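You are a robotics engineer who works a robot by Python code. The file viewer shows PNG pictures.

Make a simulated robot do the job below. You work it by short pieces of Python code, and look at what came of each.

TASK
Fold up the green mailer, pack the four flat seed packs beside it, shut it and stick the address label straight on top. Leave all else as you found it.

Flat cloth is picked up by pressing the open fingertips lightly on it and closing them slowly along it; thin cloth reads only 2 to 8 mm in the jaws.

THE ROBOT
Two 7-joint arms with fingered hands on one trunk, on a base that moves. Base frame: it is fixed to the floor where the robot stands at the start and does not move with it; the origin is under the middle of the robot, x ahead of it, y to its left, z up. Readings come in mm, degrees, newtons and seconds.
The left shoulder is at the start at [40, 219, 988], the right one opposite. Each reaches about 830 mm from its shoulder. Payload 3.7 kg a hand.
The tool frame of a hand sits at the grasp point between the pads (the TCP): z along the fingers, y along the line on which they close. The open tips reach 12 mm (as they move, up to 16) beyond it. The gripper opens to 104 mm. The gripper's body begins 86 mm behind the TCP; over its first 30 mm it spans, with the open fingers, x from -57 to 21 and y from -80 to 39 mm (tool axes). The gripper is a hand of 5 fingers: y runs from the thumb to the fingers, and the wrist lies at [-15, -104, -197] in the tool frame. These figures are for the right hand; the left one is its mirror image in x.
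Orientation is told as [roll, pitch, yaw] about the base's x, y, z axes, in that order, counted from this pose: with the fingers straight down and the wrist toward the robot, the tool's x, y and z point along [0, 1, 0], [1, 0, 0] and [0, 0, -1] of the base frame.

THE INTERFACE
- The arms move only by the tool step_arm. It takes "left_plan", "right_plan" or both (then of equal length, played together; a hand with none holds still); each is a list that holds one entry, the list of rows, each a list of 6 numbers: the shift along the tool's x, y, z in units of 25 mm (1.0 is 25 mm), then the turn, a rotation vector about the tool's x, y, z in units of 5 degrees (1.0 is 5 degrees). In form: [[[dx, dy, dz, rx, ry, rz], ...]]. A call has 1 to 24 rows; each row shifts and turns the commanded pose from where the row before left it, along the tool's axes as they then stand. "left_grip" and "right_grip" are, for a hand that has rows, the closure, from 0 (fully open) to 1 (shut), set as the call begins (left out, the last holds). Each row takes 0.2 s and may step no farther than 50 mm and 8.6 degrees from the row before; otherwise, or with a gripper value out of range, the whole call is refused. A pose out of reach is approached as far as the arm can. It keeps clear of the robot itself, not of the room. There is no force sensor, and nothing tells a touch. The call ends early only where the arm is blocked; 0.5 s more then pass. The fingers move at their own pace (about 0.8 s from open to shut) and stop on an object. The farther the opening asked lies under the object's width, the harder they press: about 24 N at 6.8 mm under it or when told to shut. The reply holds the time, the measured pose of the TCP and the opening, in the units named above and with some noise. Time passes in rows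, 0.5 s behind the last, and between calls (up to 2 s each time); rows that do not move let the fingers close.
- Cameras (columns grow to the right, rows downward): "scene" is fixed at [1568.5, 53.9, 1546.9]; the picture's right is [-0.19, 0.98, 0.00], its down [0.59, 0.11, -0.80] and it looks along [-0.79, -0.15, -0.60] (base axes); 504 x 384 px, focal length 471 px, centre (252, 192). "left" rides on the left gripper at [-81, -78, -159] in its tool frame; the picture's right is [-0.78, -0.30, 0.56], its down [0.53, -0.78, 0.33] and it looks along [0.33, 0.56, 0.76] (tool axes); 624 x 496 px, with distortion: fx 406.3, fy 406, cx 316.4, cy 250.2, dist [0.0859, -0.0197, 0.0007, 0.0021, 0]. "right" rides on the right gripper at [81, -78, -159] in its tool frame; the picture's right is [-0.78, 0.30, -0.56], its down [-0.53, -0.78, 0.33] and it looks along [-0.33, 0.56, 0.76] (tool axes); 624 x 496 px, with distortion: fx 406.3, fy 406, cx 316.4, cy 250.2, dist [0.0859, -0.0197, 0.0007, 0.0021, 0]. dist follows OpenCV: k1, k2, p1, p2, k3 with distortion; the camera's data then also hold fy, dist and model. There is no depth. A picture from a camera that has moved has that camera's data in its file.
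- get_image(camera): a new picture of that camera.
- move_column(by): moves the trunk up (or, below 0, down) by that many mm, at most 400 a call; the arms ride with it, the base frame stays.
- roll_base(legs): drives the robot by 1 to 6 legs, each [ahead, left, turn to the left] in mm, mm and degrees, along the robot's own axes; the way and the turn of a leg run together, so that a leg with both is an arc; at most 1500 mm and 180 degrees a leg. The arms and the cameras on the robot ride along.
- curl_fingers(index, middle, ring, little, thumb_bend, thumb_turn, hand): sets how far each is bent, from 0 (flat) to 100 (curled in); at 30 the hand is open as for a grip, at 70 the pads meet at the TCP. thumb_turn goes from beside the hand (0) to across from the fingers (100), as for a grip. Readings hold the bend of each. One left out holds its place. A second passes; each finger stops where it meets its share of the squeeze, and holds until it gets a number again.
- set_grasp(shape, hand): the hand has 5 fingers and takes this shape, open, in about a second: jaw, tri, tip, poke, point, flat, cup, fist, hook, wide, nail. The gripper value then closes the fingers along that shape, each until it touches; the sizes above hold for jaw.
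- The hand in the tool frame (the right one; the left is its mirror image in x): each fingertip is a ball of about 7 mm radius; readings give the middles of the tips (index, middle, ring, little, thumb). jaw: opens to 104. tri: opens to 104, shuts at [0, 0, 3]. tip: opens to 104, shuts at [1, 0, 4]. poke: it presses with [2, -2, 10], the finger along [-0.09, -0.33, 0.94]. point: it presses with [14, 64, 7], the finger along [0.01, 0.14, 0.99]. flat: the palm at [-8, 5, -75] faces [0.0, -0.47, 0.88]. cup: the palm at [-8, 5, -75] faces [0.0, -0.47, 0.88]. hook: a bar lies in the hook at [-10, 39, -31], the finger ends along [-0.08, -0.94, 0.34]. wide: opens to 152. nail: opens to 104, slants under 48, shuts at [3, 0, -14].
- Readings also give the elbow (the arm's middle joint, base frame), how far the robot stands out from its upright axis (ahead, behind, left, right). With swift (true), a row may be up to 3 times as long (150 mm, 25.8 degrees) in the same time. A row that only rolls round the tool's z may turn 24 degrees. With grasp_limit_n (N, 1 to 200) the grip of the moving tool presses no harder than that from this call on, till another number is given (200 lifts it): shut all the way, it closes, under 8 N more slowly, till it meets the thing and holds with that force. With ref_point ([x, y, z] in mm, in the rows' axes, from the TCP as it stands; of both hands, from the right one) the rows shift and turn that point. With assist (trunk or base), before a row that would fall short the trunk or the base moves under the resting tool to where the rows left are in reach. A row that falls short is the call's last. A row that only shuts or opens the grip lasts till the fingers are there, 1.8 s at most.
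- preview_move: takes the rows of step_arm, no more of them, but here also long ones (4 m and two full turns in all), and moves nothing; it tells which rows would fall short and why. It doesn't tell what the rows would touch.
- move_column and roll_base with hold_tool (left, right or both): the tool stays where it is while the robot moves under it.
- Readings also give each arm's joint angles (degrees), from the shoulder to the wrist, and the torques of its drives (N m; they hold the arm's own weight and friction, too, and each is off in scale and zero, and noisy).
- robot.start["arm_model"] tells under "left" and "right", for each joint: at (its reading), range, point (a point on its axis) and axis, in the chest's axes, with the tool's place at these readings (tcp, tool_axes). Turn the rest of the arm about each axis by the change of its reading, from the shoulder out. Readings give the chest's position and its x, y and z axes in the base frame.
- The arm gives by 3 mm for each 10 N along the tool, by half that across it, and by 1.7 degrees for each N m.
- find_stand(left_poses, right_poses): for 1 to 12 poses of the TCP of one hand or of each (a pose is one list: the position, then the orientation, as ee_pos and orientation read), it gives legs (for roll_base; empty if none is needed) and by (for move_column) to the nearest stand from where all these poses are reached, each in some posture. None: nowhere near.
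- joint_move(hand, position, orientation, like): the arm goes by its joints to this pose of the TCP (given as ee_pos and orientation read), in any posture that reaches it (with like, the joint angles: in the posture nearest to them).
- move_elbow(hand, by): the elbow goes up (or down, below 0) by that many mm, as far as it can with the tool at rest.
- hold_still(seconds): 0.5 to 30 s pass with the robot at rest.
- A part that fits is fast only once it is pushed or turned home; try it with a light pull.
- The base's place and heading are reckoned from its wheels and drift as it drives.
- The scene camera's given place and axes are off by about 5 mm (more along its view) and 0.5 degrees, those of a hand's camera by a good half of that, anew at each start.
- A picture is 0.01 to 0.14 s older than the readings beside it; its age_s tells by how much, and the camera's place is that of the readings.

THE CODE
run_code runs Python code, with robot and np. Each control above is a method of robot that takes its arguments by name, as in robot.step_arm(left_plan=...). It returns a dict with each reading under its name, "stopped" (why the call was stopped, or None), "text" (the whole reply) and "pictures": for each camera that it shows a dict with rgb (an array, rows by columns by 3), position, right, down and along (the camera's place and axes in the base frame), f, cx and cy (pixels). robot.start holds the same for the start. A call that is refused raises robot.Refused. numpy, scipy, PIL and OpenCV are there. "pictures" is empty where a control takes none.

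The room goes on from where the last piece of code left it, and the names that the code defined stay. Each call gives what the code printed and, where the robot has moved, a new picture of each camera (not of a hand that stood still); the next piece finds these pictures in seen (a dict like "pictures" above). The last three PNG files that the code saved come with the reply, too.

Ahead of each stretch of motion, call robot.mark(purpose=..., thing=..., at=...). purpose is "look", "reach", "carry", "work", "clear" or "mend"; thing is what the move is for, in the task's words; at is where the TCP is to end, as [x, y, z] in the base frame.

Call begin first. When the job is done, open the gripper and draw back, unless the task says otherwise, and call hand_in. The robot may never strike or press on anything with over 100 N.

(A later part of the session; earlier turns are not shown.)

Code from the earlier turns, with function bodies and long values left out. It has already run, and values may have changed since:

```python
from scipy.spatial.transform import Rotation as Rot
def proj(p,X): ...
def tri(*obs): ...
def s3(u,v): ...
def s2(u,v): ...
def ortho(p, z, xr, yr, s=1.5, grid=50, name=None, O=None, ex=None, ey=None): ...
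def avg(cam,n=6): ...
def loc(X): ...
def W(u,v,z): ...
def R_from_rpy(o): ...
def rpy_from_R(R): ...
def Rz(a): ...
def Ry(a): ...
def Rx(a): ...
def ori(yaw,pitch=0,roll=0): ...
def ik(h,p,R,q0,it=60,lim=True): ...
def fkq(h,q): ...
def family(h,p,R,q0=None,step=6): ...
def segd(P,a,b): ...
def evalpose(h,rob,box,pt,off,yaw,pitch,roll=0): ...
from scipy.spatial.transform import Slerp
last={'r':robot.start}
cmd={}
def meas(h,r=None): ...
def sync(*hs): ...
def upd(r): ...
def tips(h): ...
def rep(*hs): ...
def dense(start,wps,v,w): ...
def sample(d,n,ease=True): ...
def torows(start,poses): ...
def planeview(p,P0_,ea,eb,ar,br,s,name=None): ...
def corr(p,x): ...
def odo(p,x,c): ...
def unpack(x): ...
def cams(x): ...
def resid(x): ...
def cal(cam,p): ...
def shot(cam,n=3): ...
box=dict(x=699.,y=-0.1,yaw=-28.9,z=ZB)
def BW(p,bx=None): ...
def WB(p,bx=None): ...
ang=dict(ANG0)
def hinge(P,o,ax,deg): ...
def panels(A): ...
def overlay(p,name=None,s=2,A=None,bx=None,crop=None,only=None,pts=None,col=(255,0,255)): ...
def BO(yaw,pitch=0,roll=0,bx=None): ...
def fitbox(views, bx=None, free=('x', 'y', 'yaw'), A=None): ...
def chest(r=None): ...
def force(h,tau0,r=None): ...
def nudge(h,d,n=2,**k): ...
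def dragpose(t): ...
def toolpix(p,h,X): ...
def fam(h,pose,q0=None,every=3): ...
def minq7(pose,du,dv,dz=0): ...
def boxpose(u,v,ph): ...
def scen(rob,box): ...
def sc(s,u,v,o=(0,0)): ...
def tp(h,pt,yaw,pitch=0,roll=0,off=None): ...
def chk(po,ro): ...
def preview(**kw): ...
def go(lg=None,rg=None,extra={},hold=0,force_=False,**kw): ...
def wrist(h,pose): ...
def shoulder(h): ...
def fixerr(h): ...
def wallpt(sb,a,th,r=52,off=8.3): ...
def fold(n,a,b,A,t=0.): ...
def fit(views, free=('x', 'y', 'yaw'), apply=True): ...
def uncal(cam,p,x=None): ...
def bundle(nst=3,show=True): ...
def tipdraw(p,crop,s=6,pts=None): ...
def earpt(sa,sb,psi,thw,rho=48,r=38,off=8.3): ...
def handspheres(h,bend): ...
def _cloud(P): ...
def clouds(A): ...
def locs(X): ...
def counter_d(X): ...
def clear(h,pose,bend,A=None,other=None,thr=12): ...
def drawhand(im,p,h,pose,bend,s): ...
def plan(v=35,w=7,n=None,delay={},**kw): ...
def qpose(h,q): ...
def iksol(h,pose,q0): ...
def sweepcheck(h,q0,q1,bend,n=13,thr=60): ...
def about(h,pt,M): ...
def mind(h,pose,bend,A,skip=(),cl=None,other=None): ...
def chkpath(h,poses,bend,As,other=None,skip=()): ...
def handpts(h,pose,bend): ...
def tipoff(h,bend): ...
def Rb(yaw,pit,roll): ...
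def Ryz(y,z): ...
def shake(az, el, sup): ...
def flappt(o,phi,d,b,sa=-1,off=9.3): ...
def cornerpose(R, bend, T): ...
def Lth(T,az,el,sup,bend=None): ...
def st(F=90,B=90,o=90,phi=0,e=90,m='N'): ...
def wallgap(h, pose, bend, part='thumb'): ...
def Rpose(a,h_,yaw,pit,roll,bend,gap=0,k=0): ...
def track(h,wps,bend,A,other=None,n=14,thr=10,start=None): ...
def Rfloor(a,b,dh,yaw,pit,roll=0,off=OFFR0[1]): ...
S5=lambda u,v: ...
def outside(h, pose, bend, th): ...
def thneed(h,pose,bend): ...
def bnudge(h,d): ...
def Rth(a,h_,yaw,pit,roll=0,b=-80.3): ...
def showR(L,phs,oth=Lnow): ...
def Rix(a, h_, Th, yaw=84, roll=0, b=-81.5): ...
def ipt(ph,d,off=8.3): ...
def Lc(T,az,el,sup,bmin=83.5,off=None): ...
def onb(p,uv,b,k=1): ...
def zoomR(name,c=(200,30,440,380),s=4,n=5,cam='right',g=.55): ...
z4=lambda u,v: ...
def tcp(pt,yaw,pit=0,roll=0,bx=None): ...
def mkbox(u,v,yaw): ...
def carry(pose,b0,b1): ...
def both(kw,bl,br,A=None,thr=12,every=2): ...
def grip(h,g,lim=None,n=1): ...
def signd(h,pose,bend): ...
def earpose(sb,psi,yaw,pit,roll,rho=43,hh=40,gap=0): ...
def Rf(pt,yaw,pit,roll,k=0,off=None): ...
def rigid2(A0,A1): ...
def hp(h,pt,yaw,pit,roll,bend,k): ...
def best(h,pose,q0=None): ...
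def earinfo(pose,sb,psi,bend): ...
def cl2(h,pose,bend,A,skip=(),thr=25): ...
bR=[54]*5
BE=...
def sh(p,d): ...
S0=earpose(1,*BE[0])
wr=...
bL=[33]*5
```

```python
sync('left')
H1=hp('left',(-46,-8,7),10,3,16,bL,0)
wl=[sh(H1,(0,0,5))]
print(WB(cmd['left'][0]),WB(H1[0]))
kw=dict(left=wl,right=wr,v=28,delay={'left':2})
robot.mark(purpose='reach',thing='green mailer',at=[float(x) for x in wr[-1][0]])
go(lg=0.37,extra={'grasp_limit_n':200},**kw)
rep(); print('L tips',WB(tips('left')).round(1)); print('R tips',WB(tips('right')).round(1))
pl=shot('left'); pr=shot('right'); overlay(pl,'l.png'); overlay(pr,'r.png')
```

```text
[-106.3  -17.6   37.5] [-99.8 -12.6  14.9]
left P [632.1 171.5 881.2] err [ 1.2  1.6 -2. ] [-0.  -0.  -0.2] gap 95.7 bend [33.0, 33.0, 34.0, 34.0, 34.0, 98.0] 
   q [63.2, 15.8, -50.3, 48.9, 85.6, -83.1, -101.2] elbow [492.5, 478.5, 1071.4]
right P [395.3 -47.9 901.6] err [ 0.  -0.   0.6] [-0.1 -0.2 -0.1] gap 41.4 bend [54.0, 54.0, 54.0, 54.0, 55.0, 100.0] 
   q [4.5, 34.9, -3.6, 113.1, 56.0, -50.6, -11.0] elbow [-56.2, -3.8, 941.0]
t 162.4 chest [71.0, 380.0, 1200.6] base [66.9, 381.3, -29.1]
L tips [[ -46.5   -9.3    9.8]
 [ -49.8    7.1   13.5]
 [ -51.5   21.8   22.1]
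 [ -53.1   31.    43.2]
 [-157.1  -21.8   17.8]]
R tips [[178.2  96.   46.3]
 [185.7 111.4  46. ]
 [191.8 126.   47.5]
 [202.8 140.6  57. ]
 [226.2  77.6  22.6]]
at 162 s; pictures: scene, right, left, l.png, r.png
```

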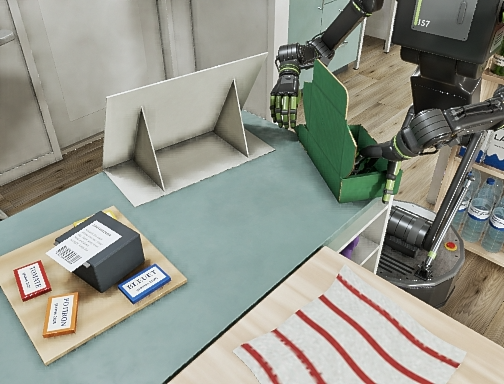

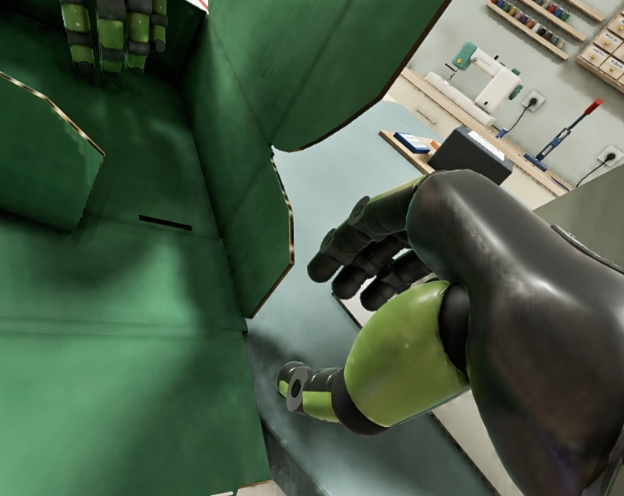

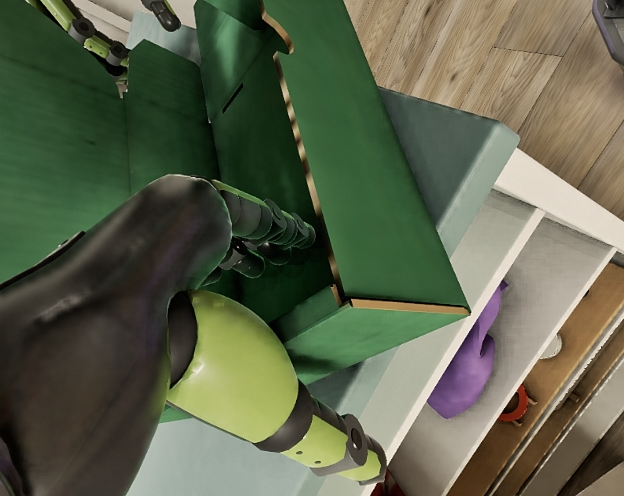

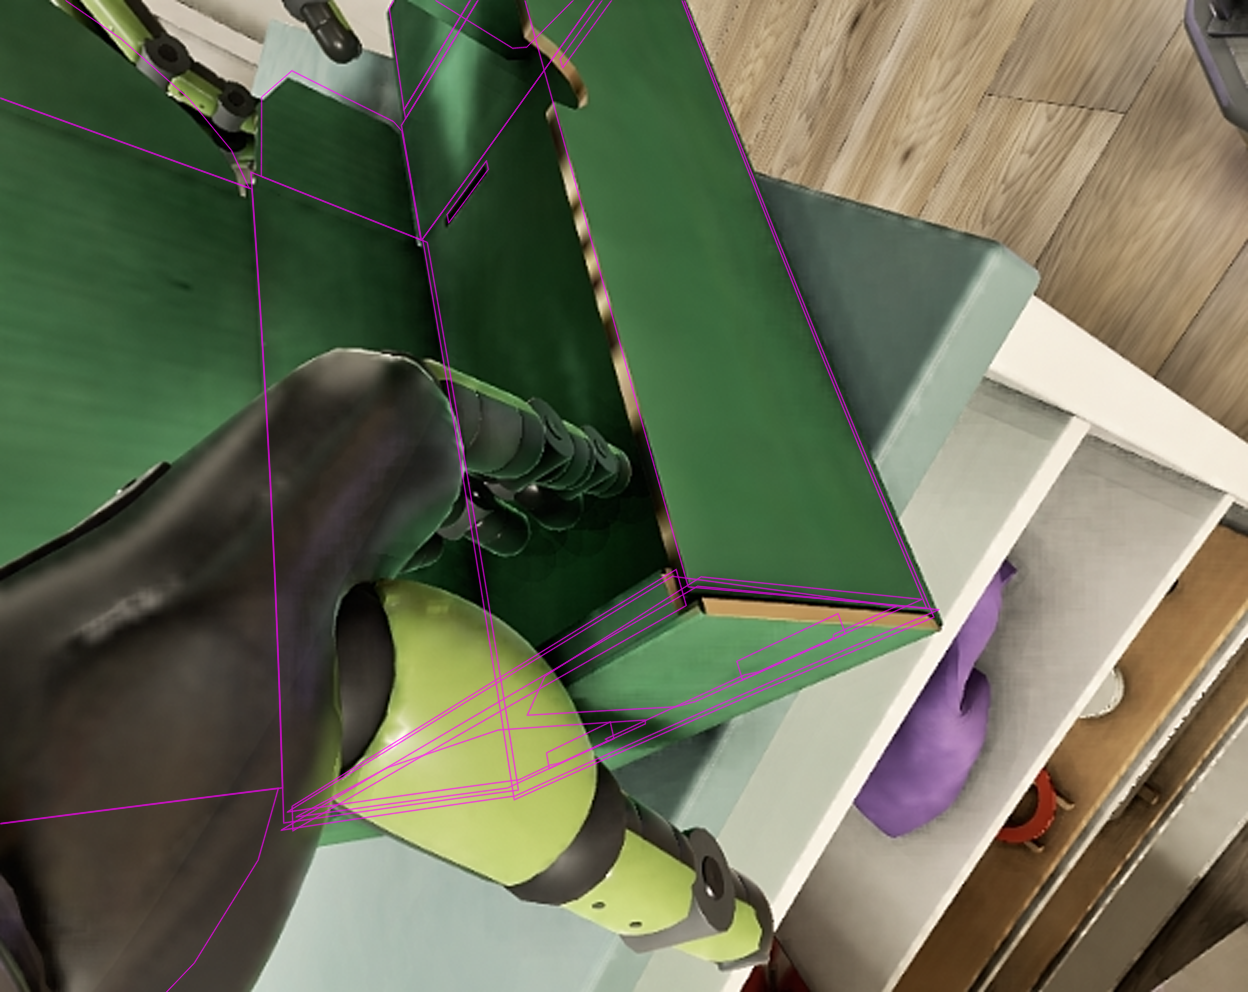

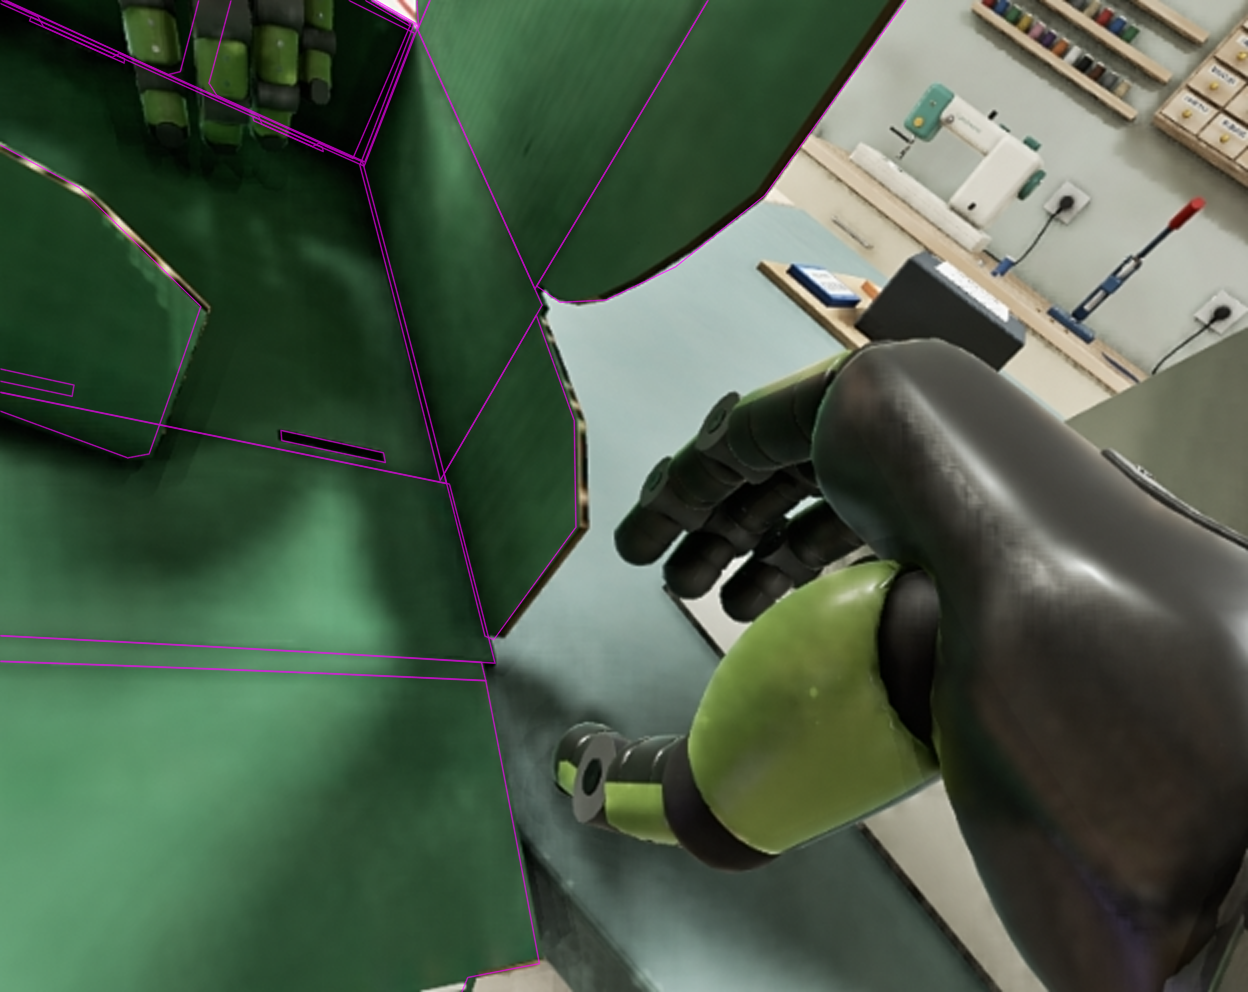

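```python
tauL=np.array(last['r']['left_joint torques'])
robot.mark(purpose='work',thing='green mailer',at=[float(x) for x in S0[0]])
go(left=[bnudge('left',(0,0,-9))],right=[S0],v=10)
rep(); print('L tips',WB(tips('left')).round(1),force('left',tauL))
```

```text
left P [630.9 170.9 875.2] err [0. 1. 1.] [-0.3  0.5 -0.2] gap 95.7 bend [33.0, 33.0, 34.0, 34.0, 34.0, 98.0] 
   q [62.9, 15.3, -50.1, 47.7, 85.8, -82.9, -102.1] elbow [489.3, 479.2, 1071.6]
right P [410.7 -36.6 898.1] err [ 0.6  0.2 -0.9] [-0.  -0.1  0.2] gap 41.4 bend [54.0, 54.0, 54.0, 54.0, 55.0, 100.0] 
   q [6.8, 32.5, -6.2, 112.3, 52.4, -51.1, -9.4] elbow [-41.7, 0.0, 938.8]
t 163.6 chest [71.0, 380.2, 1201.7] base [66.9, 381.3, -29.1]
L tips [[ -45.9   -7.6    5.5]
 [ -48.4    7.2    8. ]
 [ -50.2   21.9   16.6]
 [ -52.    31.    37.7]
 [-155.8  -21.7   11.2]] [0.2 1.  6.8]
at 164 s; pictures: scene, right, left
```

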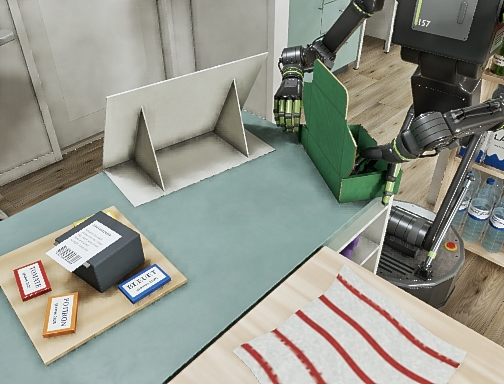

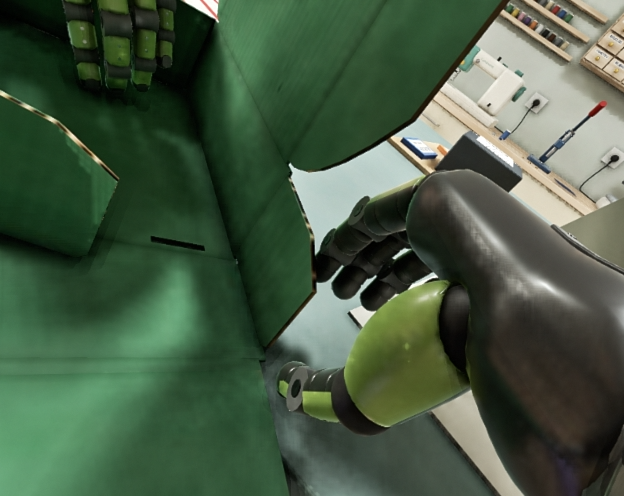

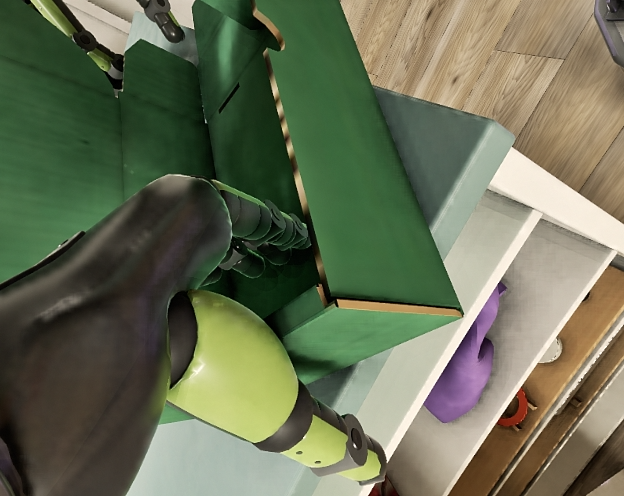

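```python
wr=[earpose(1,*b_) for b_ in BE[1:4]]
robot.mark(purpose='work',thing='green mailer',at=[float(x) for x in wr[-1][0]])
po,ro=plan(right=wr,v=16,delay={'right':1}); n=len(ro['right'])
dL=bnudge('left',(0,0,-3.5))
go(left=[dL],right=wr,v={'left':40,'right':16},delay={'right':1}) if False else None
# left presses within the first two rows, then rests
rl=torows(cmd['left'],[(cmd['left'][0]+(dL[0]-cmd['left'][0])*min(1,(i+1)/2),dL[1]) for i in range(n)])
print(n,chk(po,ro))
upd(robot.step_arm(left_plan=[[list(map(float,x)) for x in rl]],right_plan=[[list(map(float,x)) for x in ro['right']]])); cmd['left']=dL; cmd['right']=po['right'][-1]
rep(); print(force('left',tauL)); ang['eBF']=90
pl=shot('left'); pr=shot('right'); overlay(pl,'l.png'); overlay(pr,'r.png')
```

```text
8 (8, ['every row is in reach'])
left P [633.5 172.1 875.4] err [2.6 2.2 4.7] [-0.6  0.6 -0.3] gap 95.9 bend [30.0, 33.0, 34.0, 34.0, 34.0, 98.0] 
   q [63.0, 15.0, -49.9, 46.5, 85.9, -82.9, -103.1] elbow [488.8, 474.2, 1072.1]
right P [405.6  47.8 900.3] err [-0.7  1.7  1.3] [-0.1  0.2 -0.2] gap 41.2 bend [54.0, 55.0, 54.0, 54.0, 55.0, 100.0] 
   q [11.7, 27.3, -20.6, 124.7, 28.9, -69.2, -3.3] elbow [-6.3, 13.4, 926.1]
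t 165.7 chest [70.3, 381.8, 1199.8] base [66.9, 381.3, -29.1]
[1.5 1.5 9.5]
at 166 s; pictures: scene, right, l.png, r.png
```

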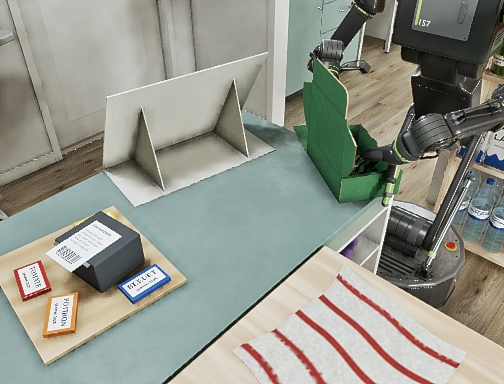

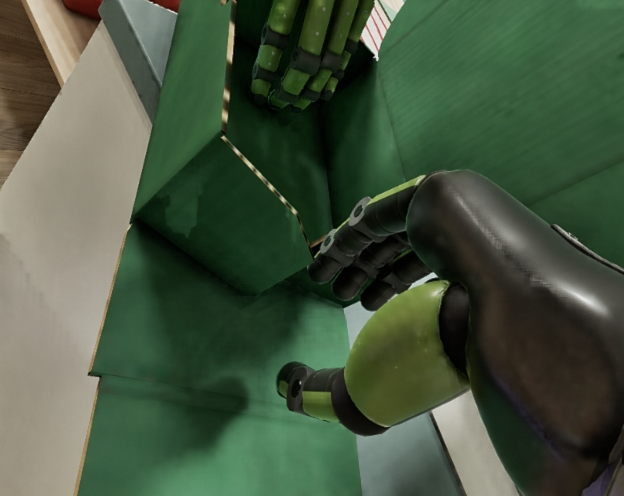

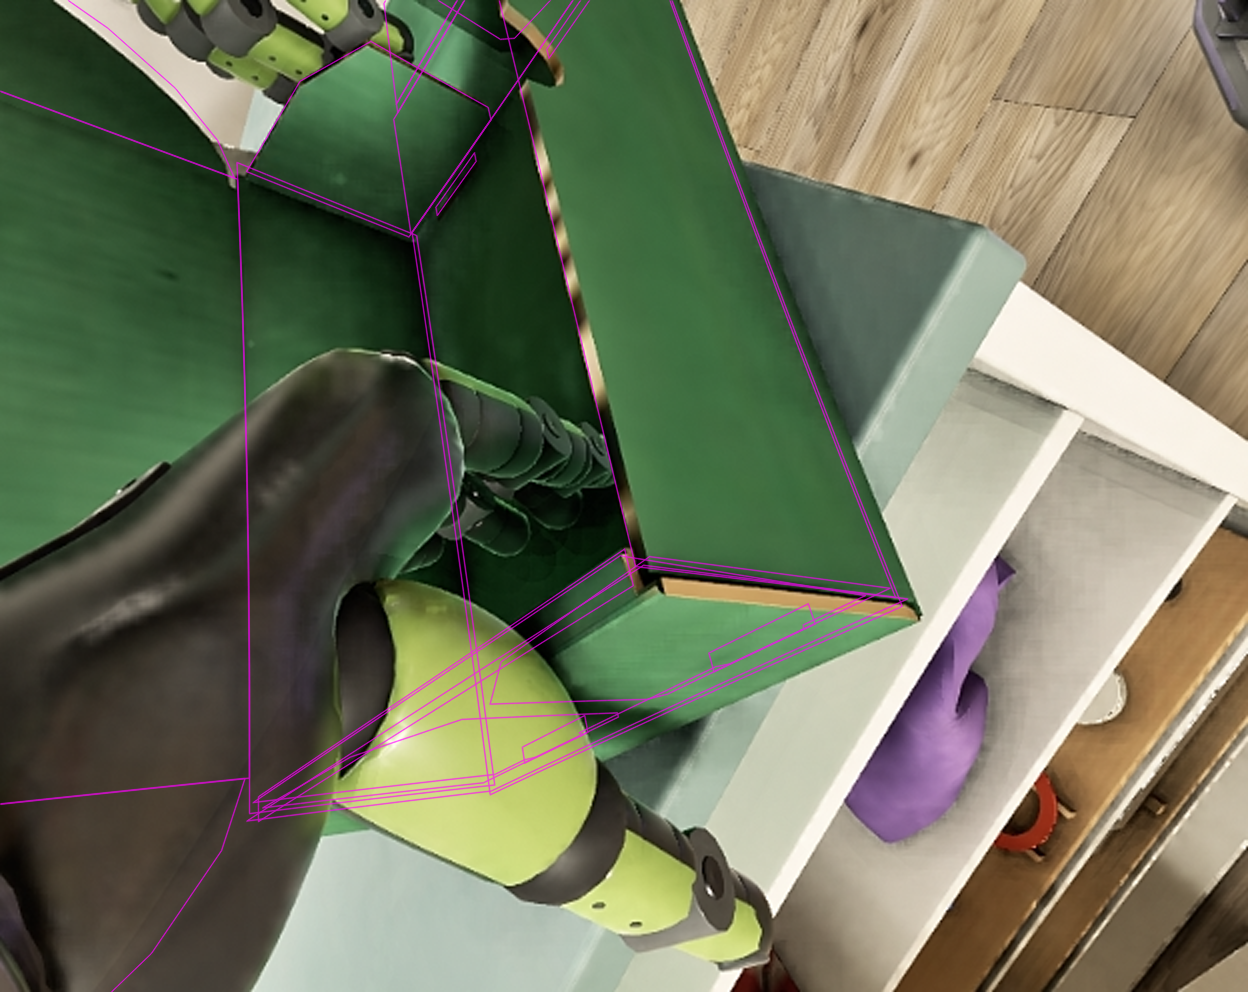

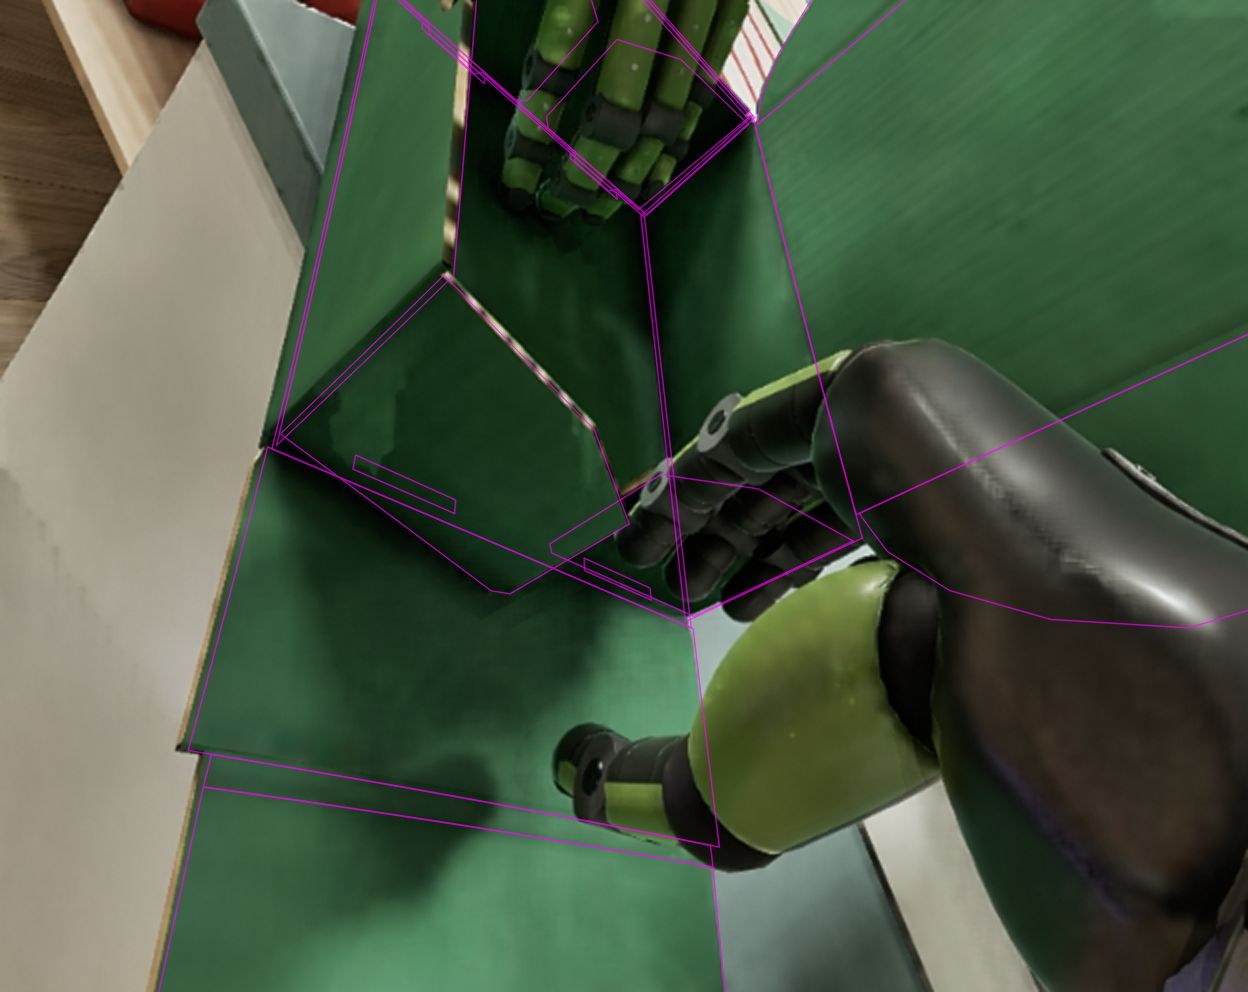

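```python
wr=[earpose(1,*b_) for b_ in BE[4:]]
tauR=np.array(last['r']['right_joint torques'])
robot.mark(purpose='work',thing='green mailer',at=[float(x) for x in wr[-1][0]])
go(right=wr,v=14,w=5)
rep(); print(force('left',tauL)); ang['eBF']=128
pl=shot('left'); pr=shot('right'); overlay(pl,'l.png'); overlay(pr,'r.png')
```

```text
left P [633.3 170.3 875.1] err [2.4 0.4 4.4] [-0.7  0.5 -0.4] gap 96.2 bend [28.0, 34.0, 34.0, 34.0, 34.0, 98.0] 
   q [62.8, 15.1, -49.9, 46.9, 85.9, -82.7, -103.0] elbow [490.5, 475.7, 1071.8]
right P [432.8  67.1 901. ] err [-0.4  1.1 -0.9] [-0.3 -0.1 -0.1] gap 42.0 bend [54.0, 54.0, 54.0, 54.0, 55.0, 100.0] 
   q [25.5, 19.1, -31.9, 118.2, 19.2, -87.9, -1.0] elbow [77.7, 18.8, 936.4]
t 167.1 chest [70.3, 381.9, 1199.8] base [66.9, 381.3, -29.1]
[0.2 0.7 9.2]
at 167 s; pictures: scene, right, l.png, r.png
```

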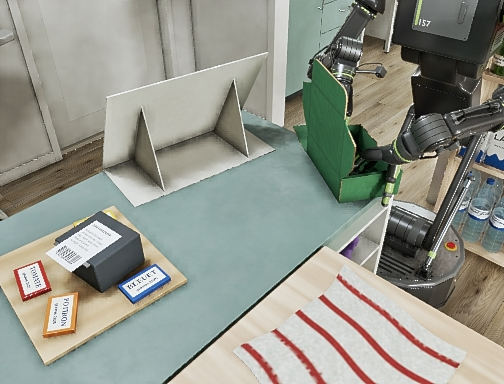

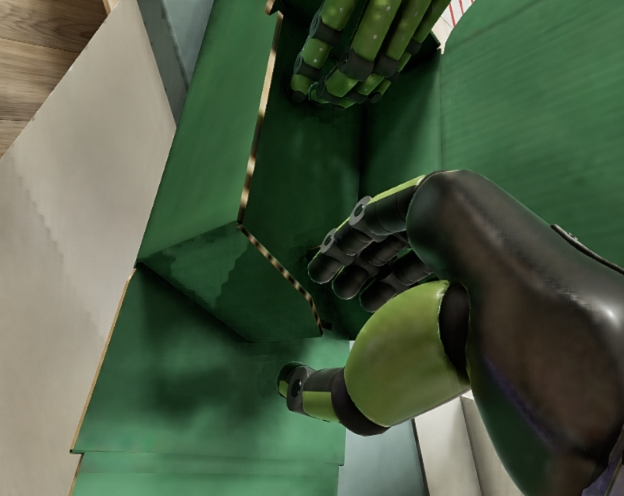

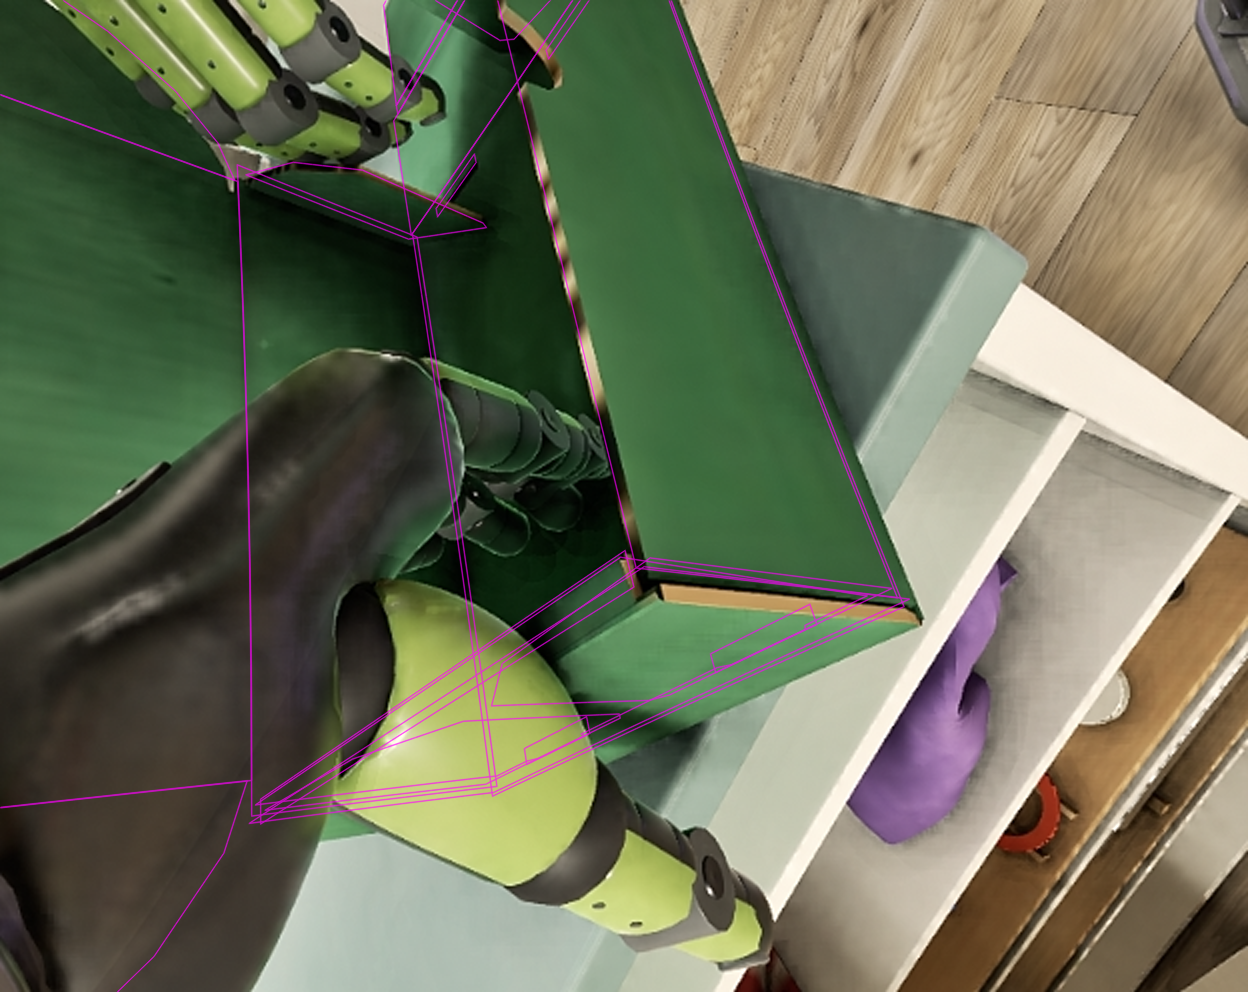

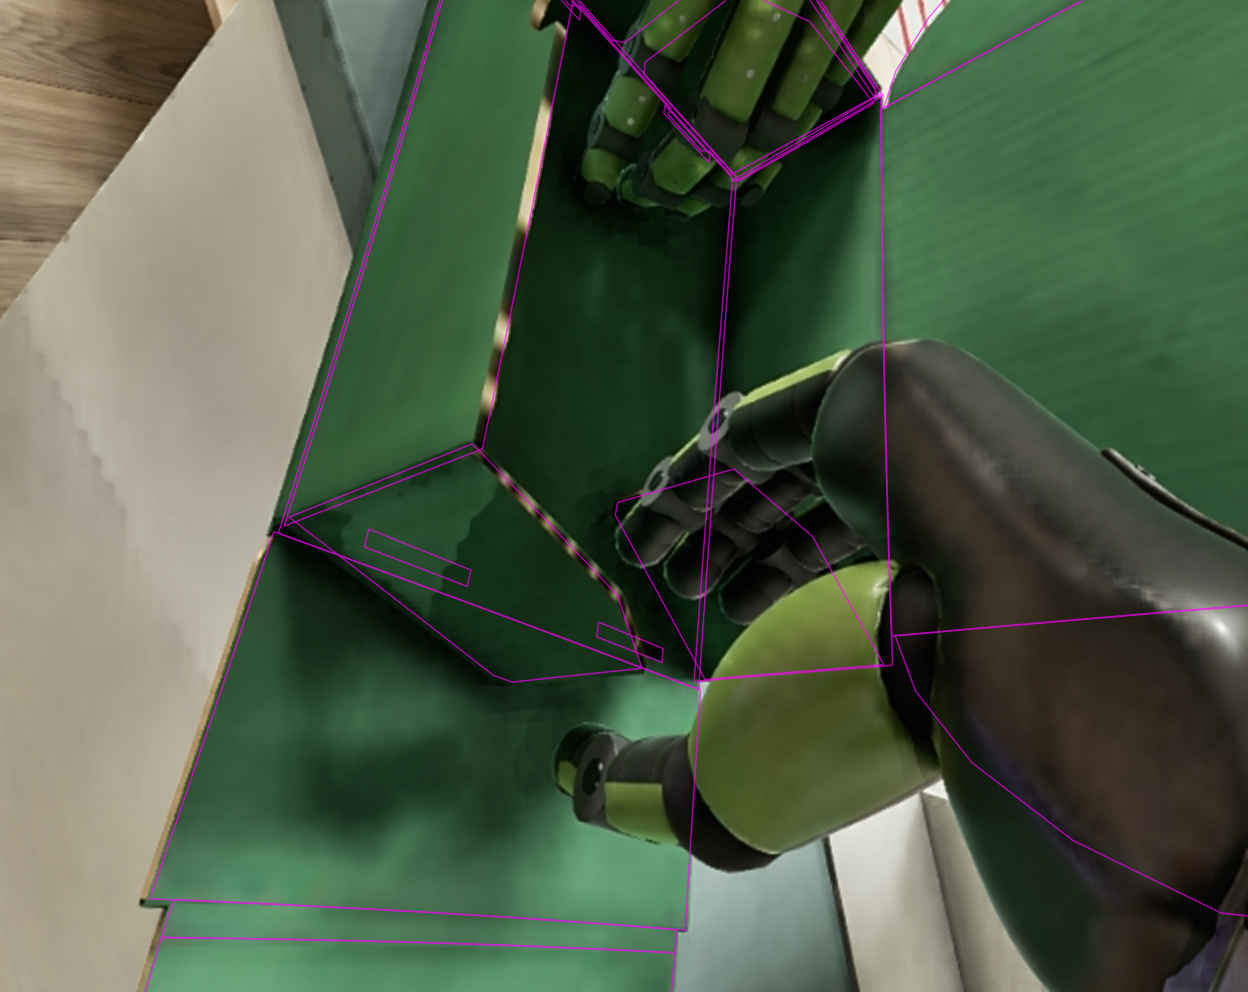

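```python
A72={**ang,'eBF':71,'eFF':72}
def earang(h,pose,bend,sb,rng=range(135,50,-1)):
    # largest ear angle at which the ear touches the hand, swinging outward from inside
    X,r,nm=handpts(h,pose,bend); H=np.array([112.6,sb*73.5,0]); Xb=WB(X)-H; ok=~np.char.startswith(nm,'thumb')
    for psi in rng:
        t=np.radians(psi); e=np.array([np.cos(t),-sb*np.sin(t),0]); n=np.array([np.sin(t),sb*np.cos(t),0]); de=Xb@e; dn=Xb@n
        top=np.interp(de,[0,43,68],[64.5,62,49]); d=np.sqrt(np.maximum(0,np.maximum(de-68,-de))**2+np.maximum(0,Xb[:,2]-top)**2+dn**2)-r-1.3
        d=np.where(ok,d,99)
        if d.min()<0: i=d.argmin(); return psi,nm[i],round(de[i]),round(Xb[i,2])
for yaw,roll,pit,tb in [(6,10,-7,(12,-16,7)),(8,12,-7,(12,-22,7)),(0,14,-7,(12,-4,7))]:
    b0=[22]*5; b1=[52,52,52,52,22]
    P=hp('left',tb,yaw,pit,roll,b0,4)
    print(yaw,roll,best('left',P),'\n',WB(P[0]+tipoff('left',b0)@P[1].T).round().tolist(),clear('left',P,b0,A72,thr=14))
    print(WB(P[0]+tipoff('left',b1)@P[1].T).round().tolist(),earang('left',P,b1,-1),earang('left',P,b1,1))
    for th in (55,62,68): print(th,[s for s in clear('left',P,b1,{**A72,'oF':th,'eBF':130,'eFF':130},thr=14) if 'oF' in s])
    for pp in (-20,-30,-36,-42):
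        Q=hp('left',tb,yaw+(-pp-7)*.25,pp,roll+(-pp-7)*.2,b0,4); print(pp,earang('left',Q,b1,-1),earang('left',Q,b1,1),[s for s in clear('left',Q,b1,A72,thr=14) if 'F ' not in s or '~F' in s],best('left',Q))
```

```text
6 10 (array([ 75.,  13., -91.,  63., 122., -61., -89.]), 36, 37) 
 [[148.0, -8.0, 28.0], [147.0, 8.0, 30.0], [144.0, 24.0, 36.0], [135.0, 36.0, 55.0], [12.0, -16.0, 7.0]] ['thumb2~base -0', 'index2~eFF -6', 'ring2~eBF -6', 'thumb2~counter 2']
[[108.0, -10.0, 10.0], [106.0, 6.0, 13.0], [105.0, 22.0, 20.0], [101.0, 33.0, 38.0], [12.0, -16.0, 7.0]] (113, np.str_('index1'), 47, 67) (116, np.str_('little3'), 41, 38)
55 ['index3~oF 4']
62 ['index3~oF 3']
68 ['index2~oF 1']
-20 (103, np.str_('index2'), 61, 56) (132, np.str_('little3'), 44, 60) ['thumb2~base -0', 'thumb2~counter 2'] (array([ 65.,  17., -76.,  62., 123., -63., -93.]), 40, 35)
-30 (106, np.str_('index3'), 71, 53) (128, np.str_('ring3'), 52, 58) ['thumb2~base -0', 'thumb1~F 13', 'thumb2~counter 2'] (array([ 57.,  17., -63.,  61., 122., -66., -96.]), 40, 34)
-36 None None ['thumb2~base -0', 'thumb1~F 9', 'thumb2~counter 2'] (array([ 53.,  17., -56.,  60., 123., -68., -98.]), 40, 33)
-42 None None ['thumb2~base -0', 'wrist~oN 9', 'wrist~rN 10', 'wrist~iN 12', 'thumb1~F 4', 'wrist~eFN 13', 'thumb2~counter 2'] (array([  49.,   16.,  -49.,   60.,  123.,  -69., -100.]), 39, 32)
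8 12 (array([ 74.,  16., -90.,  68., 120., -56., -86.]), 39, 38) 
 [[148.0, -10.0, 27.0], [146.0, 7.0, 30.0], [143.0, 22.0, 37.0], [133.0, 33.0, 57.0], [12.0, -22.0, 7.0]] ['thumb2~base -1', 'index2~eFF -7', 'little3~eBF -7', 'thumb2~counter 2']
[[108.0, -13.0, 10.0], [105.0, 4.0, 13.0], [103.0, 19.0, 21.0], [100.0, 29.0, 39.0], [12.0, -22.0, 7.0]] (120, np.str_('index1'), 42, 70) (116, np.str_('little3'), 45, 39)
55 ['index3~oF 4']
62 ['index3~oF 3']
68 ['index2~oF 1']
-20 (105, np.str_('index2'), 58, 56) (130, np.str_('little3'), 49, 61) ['thumb2~base -1', 'thumb1~F 11', 'thumb2~counter 2'] (array([ 64.,  20., -75.,  68., 121., -59., -91.]), 43, 35)
-30 (108, np.str_('index3'), 70, 47) (127, np.str_('ring3'), 56, 59) ['thumb2~base -1', 'thumb1~F 5', 'thumb2~counter 2'] (array([ 55.,  20., -62.,  67., 121., -61., -94.]), 43, 35)
-36 None None ['thumb2~base -1', 'thumb1~F 1', 'thumb2~counter 2'] (array([ 50.,  20., -55.,  67., 121., -63., -96.]), 43, 34)
-42 None None ['thumb2~base -1', 'thumb1~F -5', 'thumb2~counter 2'] (array([ 46.,  19., -48.,  66., 122., -64., -99.]), 42, 33)
0 14 (array([ 74.,  12., -90.,  61., 124., -62., -97.]), 35, 36) 
 [[148.0, -11.0, 27.0], [148.0, 6.0, 30.0], [147.0, 21.0, 38.0], [140.0, 32.0, 58.0], [12.0, -4.0, 7.0]] ['thumb2~base -1', 'index2~eFF -8', 'ring2~eBF -3', 'thumb2~counter 2']
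[[108.0, -8.0, 10.0], [108.0, 9.0, 14.0], [108.0, 24.0, 22.0], [106.0, 34.0, 40.0], [12.0, -4.0, 7.0]] (118, np.str_('index1'), 47, 70) (111, np.str_('little3'), 39, 40)
55 ['index3~oF 4']
62 ['index3~oF 3']
68 ['index2~oF 1']
-20 (103, np.str_('index2'), 62, 55) (130, np.str_('little3'), 40, 62) ['thumb2~base -1', 'thumb2~counter 2'] (array([  66.,   15.,  -76.,   58.,  125.,  -66., -101.]), 38, 35)
-30 (103, np.str_('index3'), 74, 53) (128, np.str_('ring3'), 47, 60) ['thumb2~base -1', 'thumb2~counter 2'] (array([  59.,   15.,  -63.,   56.,  124.,  -70., -103.]), 38, 34)
-36 None (117, np.str_('middle3'), 59, 60) ['thumb2~base -1', 'thumb2~counter 2'] (array([  55.,   14.,  -56.,   55.,  125.,  -72., -105.]), 37, 34)
-42 None None ['thumb2~base -1', 'wrist~oN 3', 'wrist~rN 4', 'wrist~iN 6', 'wrist~F 6', 'wrist~eFN 7', 'thumb2~counter 2'] (array([  51.,   13.,  -49.,   53.,  125.,  -74., -106.]), 36, 33)
at 167 s; pictures: none, as the robot has not moved
```

```python
for yaw,roll,pit,tb in [(0,10,-8,(42,-6,7)),(4,10,-9,(42,-14,7)),(0,12,-9,(40,-6,7))]:
    b0=[29]*5; 
    P=hp('left',tb,yaw,pit,roll,b0,4)
    print(yaw,roll,best('left',P),'\n',WB(P[0]+tipoff('left',b0)@P[1].T).round().tolist(),clear('left',P,b0,A72,thr=14))
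    for bb in (45,55,62,66,70):
        b1=[bb]*4+[29]
        print(bb,WB(P[0]+tipoff('left',b1)@P[1].T).round()[[0,2,3]].tolist(),earang('left',P,b1,-1),earang('left',P,b1,1),[[s for s in clear('left',P,b1,{**A72,'oF':th,'eBF':130,'eFF':130},thr=20) if 'oF' in s] for th in (45,55,62)])
```

```text
0 10 (array([ 75.,   9., -91.,  59., 125., -64., -93.]), 32, 35) 
 [[161.0, -12.0, 22.0], [162.0, 5.0, 25.0], [162.0, 21.0, 31.0], [156.0, 33.0, 52.0], [42.0, -6.0, 7.0]] ['thumb2~base -0', 'index1~eFF 2', 'little2~eBF 7', 'thumb2~counter 2']
45 [[141.0, -11.0, 15.0], [141.0, 22.0, 25.0], [138.0, 33.0, 44.0]] (75, np.str_('index1'), 51, 68) (72, np.str_('middle3'), 73, 18) [['index3~oF -8'], ['middle2~oF -8'], ['middle2~oF -8']]
55 [[128.0, -11.0, 13.0], [128.0, 21.0, 23.0], [126.0, 33.0, 40.0]] (83, np.str_('index3'), 64, 13) (83, np.str_('middle3'), 69, 16) [['index3~oF -6'], ['index2~oF -8'], ['index2~oF -8']]
62 [[120.0, -11.0, 13.0], [119.0, 21.0, 23.0], [118.0, 33.0, 39.0]] (91, np.str_('index3'), 62, 13) (93, np.str_('little3'), 40, 39) [['index3~oF -1'], ['index2~oF -4'], ['index2~oF -8']]
66 [[115.0, -11.0, 13.0], [114.0, 21.0, 23.0], [114.0, 33.0, 38.0]] (95, np.str_('index3'), 62, 13) (100, np.str_('little3'), 40, 38) [['index3~oF 2'], ['index2~oF -2'], ['index2~oF -5']]
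70 [[110.0, -11.0, 13.0], [109.0, 20.0, 23.0], [109.0, 33.0, 37.0]] (100, np.str_('index3'), 62, 13) (106, np.str_('little3'), 40, 37) [['index2~oF 5'], ['index2~oF 1'], ['index2~oF -3']]
4 10 (array([ 74.,  12., -90.,  64., 123., -61., -89.]), 35, 36) 
 [[161.0, -12.0, 25.0], [161.0, 5.0, 27.0], [159.0, 21.0, 34.0], [152.0, 32.0, 54.0], [42.0, -14.0, 7.0]] ['thumb2~base -1', 'index1~eFF 2', 'little2~eBF 6', 'thumb2~counter 2']
45 [[141.0, -12.0, 17.0], [138.0, 21.0, 27.0], [134.0, 31.0, 46.0]] (73, np.str_('index1'), 49, 69) (76, np.str_('little2'), 48, 62) [['index3~oF -6'], ['middle2~oF -9'], ['middle2~oF -8']]
55 [[129.0, -13.0, 15.0], [126.0, 19.0, 25.0], [123.0, 31.0, 42.0]] (82, np.str_('index3'), 62, 15) (87, np.str_('little3'), 43, 42) [['index3~oF -6'], ['index3~oF -7'], ['index2~oF -9']]
62 [[120.0, -14.0, 15.0], [117.0, 18.0, 24.0], [115.0, 30.0, 40.0]] (91, np.str_('index3'), 60, 15) (98, np.str_('little3'), 43, 40) [['index3~oF -0'], ['index2~oF -3'], ['index2~oF -7']]
66 [[115.0, -14.0, 14.0], [112.0, 18.0, 24.0], [110.0, 30.0, 39.0]] (95, np.str_('index3'), 59, 14) (103, np.str_('little3'), 43, 39) [['index3~oF 3'], ['index2~oF -1'], ['index2~oF -4']]
70 [[110.0, -15.0, 14.0], [107.0, 17.0, 24.0], [106.0, 30.0, 39.0]] (100, np.str_('index3'), 58, 14) (109, np.str_('little3'), 44, 39) [['index2~oF 6'], ['index2~oF 2'], ['index2~oF -2']]
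0 12 (array([ 74.,  11., -90.,  61., 125., -63., -95.]), 34, 35) 
 [[159.0, -12.0, 24.0], [160.0, 5.0, 27.0], [159.0, 21.0, 34.0], [153.0, 32.0, 55.0], [40.0, -6.0, 7.0]] ['thumb2~base -1', 'index1~eFF 1', 'little2~eBF 8', 'thumb2~counter 2']
45 [[139.0, -11.0, 17.0], [139.0, 22.0, 28.0], [135.0, 32.0, 47.0]] (79, np.str_('index1'), 48, 69) (75, np.str_('little2'), 48, 63) [['index3~oF -7'], ['middle2~oF -9'], ['index2~oF -9']]
55 [[126.0, -11.0, 15.0], [126.0, 21.0, 26.0], [123.0, 32.0, 43.0]] (87, np.str_('index1'), 45, 71) (86, np.str_('little3'), 42, 43) [['index3~oF -5'], ['index3~oF -7'], ['index2~oF -7']]
62 [[118.0, -11.0, 14.0], [117.0, 21.0, 25.0], [116.0, 32.0, 42.0]] (93, np.str_('index3'), 62, 14) (97, np.str_('little3'), 41, 42) [['index3~oF 1'], ['index2~oF -2'], ['index2~oF -6']]
66 [[113.0, -11.0, 14.0], [112.0, 20.0, 25.0], [111.0, 32.0, 41.0]] (97, np.str_('index3'), 62, 14) (103, np.str_('little3'), 41, 41) [['index3~oF 5'], ['index2~oF 1'], ['index2~oF -3']]
70 [[108.0, -11.0, 14.0], [107.0, 20.0, 25.0], [106.0, 32.0, 40.0]] (102, np.str_('index3'), 62, 14) (109, np.str_('little3'), 41, 40) [['index2~oF 8'], ['index2~oF 3'], ['index2~oF -0']]
at 167 s; pictures: none, as the robot has not moved
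```

```python
bF=[41,41,41,41,66]
def phi_touch(pose,bend,o,rng=range(182,-30,-1)):
    X,r,nm=handpts('right',pose,bend); Xb=WB(X); ok=~np.char.startswith(nm,'thumb')
    for phi in rng:
        A={**ang,'oF':o,'rF':phi/2,'iF':phi/2}; p0=fold('i',190,0,A,-1.3); p1=fold('i',258,0,A,-1.3); e=(p1-p0)/68
        d=Xb-p0; de=d@e; dn=d@np.array([e[2],0,-e[0]]); dist=np.hypot(np.maximum(0,np.maximum(de-68,-de)),dn)-r-1.3; dist=np.where(ok,dist,99)
        if dist.min()<0: i=dist.argmin(); return phi,str(nm[i]),round(de[i])
def Rt(h_,pit,a=126.2,b=-8,yaw=0,roll=0,bend=None): return hp('right',(a,b,h_),180+yaw,pit,roll,bend or bF,4)
for h_,pit in [(55,-80),(55,-65),(55,-50),(54,-35),(52,-20),(46,-8),(38,-3),(32,0),(27,0)]:
    P=Rt(h_,pit); ph=phi_touch(P,bF,90); A={**ang,'oF':90,'rF':ph[0]/2 if ph else 0,'iF':ph[0]/2 if ph else 0,'eFF':90,'eBF':90}
    print(h_,pit,ph,WB(P[0]+tipoff('right',bF)@P[1].T).round()[1],[s for s in clear('right',P,bF,A,thr=14) if '~iF' not in s],best('right',P))
for h_ in (34,28):
  for bb in (45,50,55,60,65,68):
    b_=[bb]*4+[66]; P=Rt(h_,0); ph=phi_touch(P,b_,90); A={**ang,'oF':90,'rF':ph[0]/2,'iF':ph[0]/2,'eFF':90,'eBF':90}; print(h_,bb,ph,[s for s in clear('right',P,b_,A,thr=14) if '~iF' not in s])
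```

```text
55 -80 (13, 'middle3', 36) [114.   3. 111.] ['thumb2~oF 2', 'thumb2~rF 8', 'thumb2~eFF 5', 'thumb2~eBF 10'] (array([  5.,  32., -27.,  90.,  -8.,  47.,  43.]), 54, 56)
55 -65 (35, 'middle3', 34) [100.   3. 106.] ['thumb2~oF 2', 'thumb2~rF 8', 'thumb2~eFF 5', 'thumb2~eBF 10'] (array([ -1.,  22.,  -8., 101., 122., -42., -93.]), 42, 26)
55 -50 (58, 'middle3', 34) [88.  3. 97.] ['thumb2~oF 2', 'thumb2~rF 8', 'thumb2~eFF 5', 'thumb2~eBF 10'] (array([  6.,  37., -21., 110., 102., -28., -63.]), 34, 35)
54 -35 (82, 'middle3', 34) [78.  3. 85.] ['thumb2~oF 2', 'thumb2~rF 9', 'thumb2~eFF 5', 'thumb2~eBF 10'] (array([  8.,   8.,   1., 114.,  61., -70., -45.]), 30, 57)
52 -20 (105, 'middle3', 38) [72.  3. 70.] ['thumb2~oF 2', 'thumb2~rF 10', 'thumb2~eFF 4', 'thumb2~eBF 10'] (array([ 16.,  10.,  -5., 114.,  48., -82., -32.]), 30, 55)
46 -8 (125, 'middle3', 44) [69.  3. 52.] ['thumb2~oF 2', 'thumb2~rF 12', 'thumb2~eFF 4', 'thumb2~eBF 10'] (array([ 28.,  25., -26., 111.,  51., -78., -13.]), 33, 55)
38 -3 (137, 'index3', 50) [69.  3. 39.] ['thumb2~oF 2', 'thumb2~rF 14', 'thumb2~eFF 4', 'thumb2~eBF 10'] (array([ 34.,  29., -35., 109.,  53., -77.,  -8.]), 35, 51)
32 0 (143, 'index3', 56) [69.  3. 30.] ['thumb2~oF 2', 'thumb2~eFF 4', 'thumb2~eBF 10'] (array([ 38.,  30., -39., 107.,  54., -77.,  -6.]), 37, 47)
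27 0 (146, 'index3', 59) [69.  3. 25.] ['thumb2~oF 2', 'thumb2~eFF 4', 'thumb2~eBF 10'] (array([ 37.,  30., -40., 106.,  53., -77.,  -6.]), 38, 48)
34 45 (146, 'index3', 51) ['thumb2~oF 2', 'thumb2~eFF 4', 'thumb2~eBF 10']
34 50 (154, 'index3', 47) ['thumb2~oF 2', 'thumb2~eFF 4', 'thumb2~eBF 10']
34 55 (160, 'middle3', 43) ['thumb2~oF 2', 'thumb2~eFF 4', 'thumb2~eBF 10']
34 60 (169, 'index3', 39) ['thumb2~oF 2', 'thumb2~eFF 4', 'thumb2~eBF 10']
34 65 (178, 'middle3', 36) ['thumb2~oF 2', 'little3~rF 11', 'thumb2~eFF 4', 'middle3~eBF 5']
34 68 (182, 'index3', 34) ['thumb2~oF 2', 'little3~rF 9', 'index3~eFF 1', 'middle3~eBF 1']
28 45 (150, 'index3', 55) ['thumb2~oF 2', 'thumb2~eFF 4', 'thumb2~eBF 10']
28 50 (156, 'index3', 52) ['thumb2~oF 2', 'thumb2~eFF 4', 'thumb2~eBF 10']
28 55 (163, 'middle3', 48) ['thumb2~oF 2', 'thumb2~eFF 4', 'thumb2~eBF 10']
28 60 (170, 'index3', 45) ['thumb2~oF 2', 'thumb2~eFF 4', 'thumb2~eBF 10']
28 65 (178, 'middle3', 42) ['thumb2~oF 2', 'little2~rF 12', 'thumb2~eFF 4', 'middle3~eBF 5']
28 68 (182, 'index3', 40) ['thumb2~oF 2', 'little2~rF 10', 'index3~eFF 1', 'middle3~eBF 1']
at 167 s; pictures: none, as the robot has not moved
```

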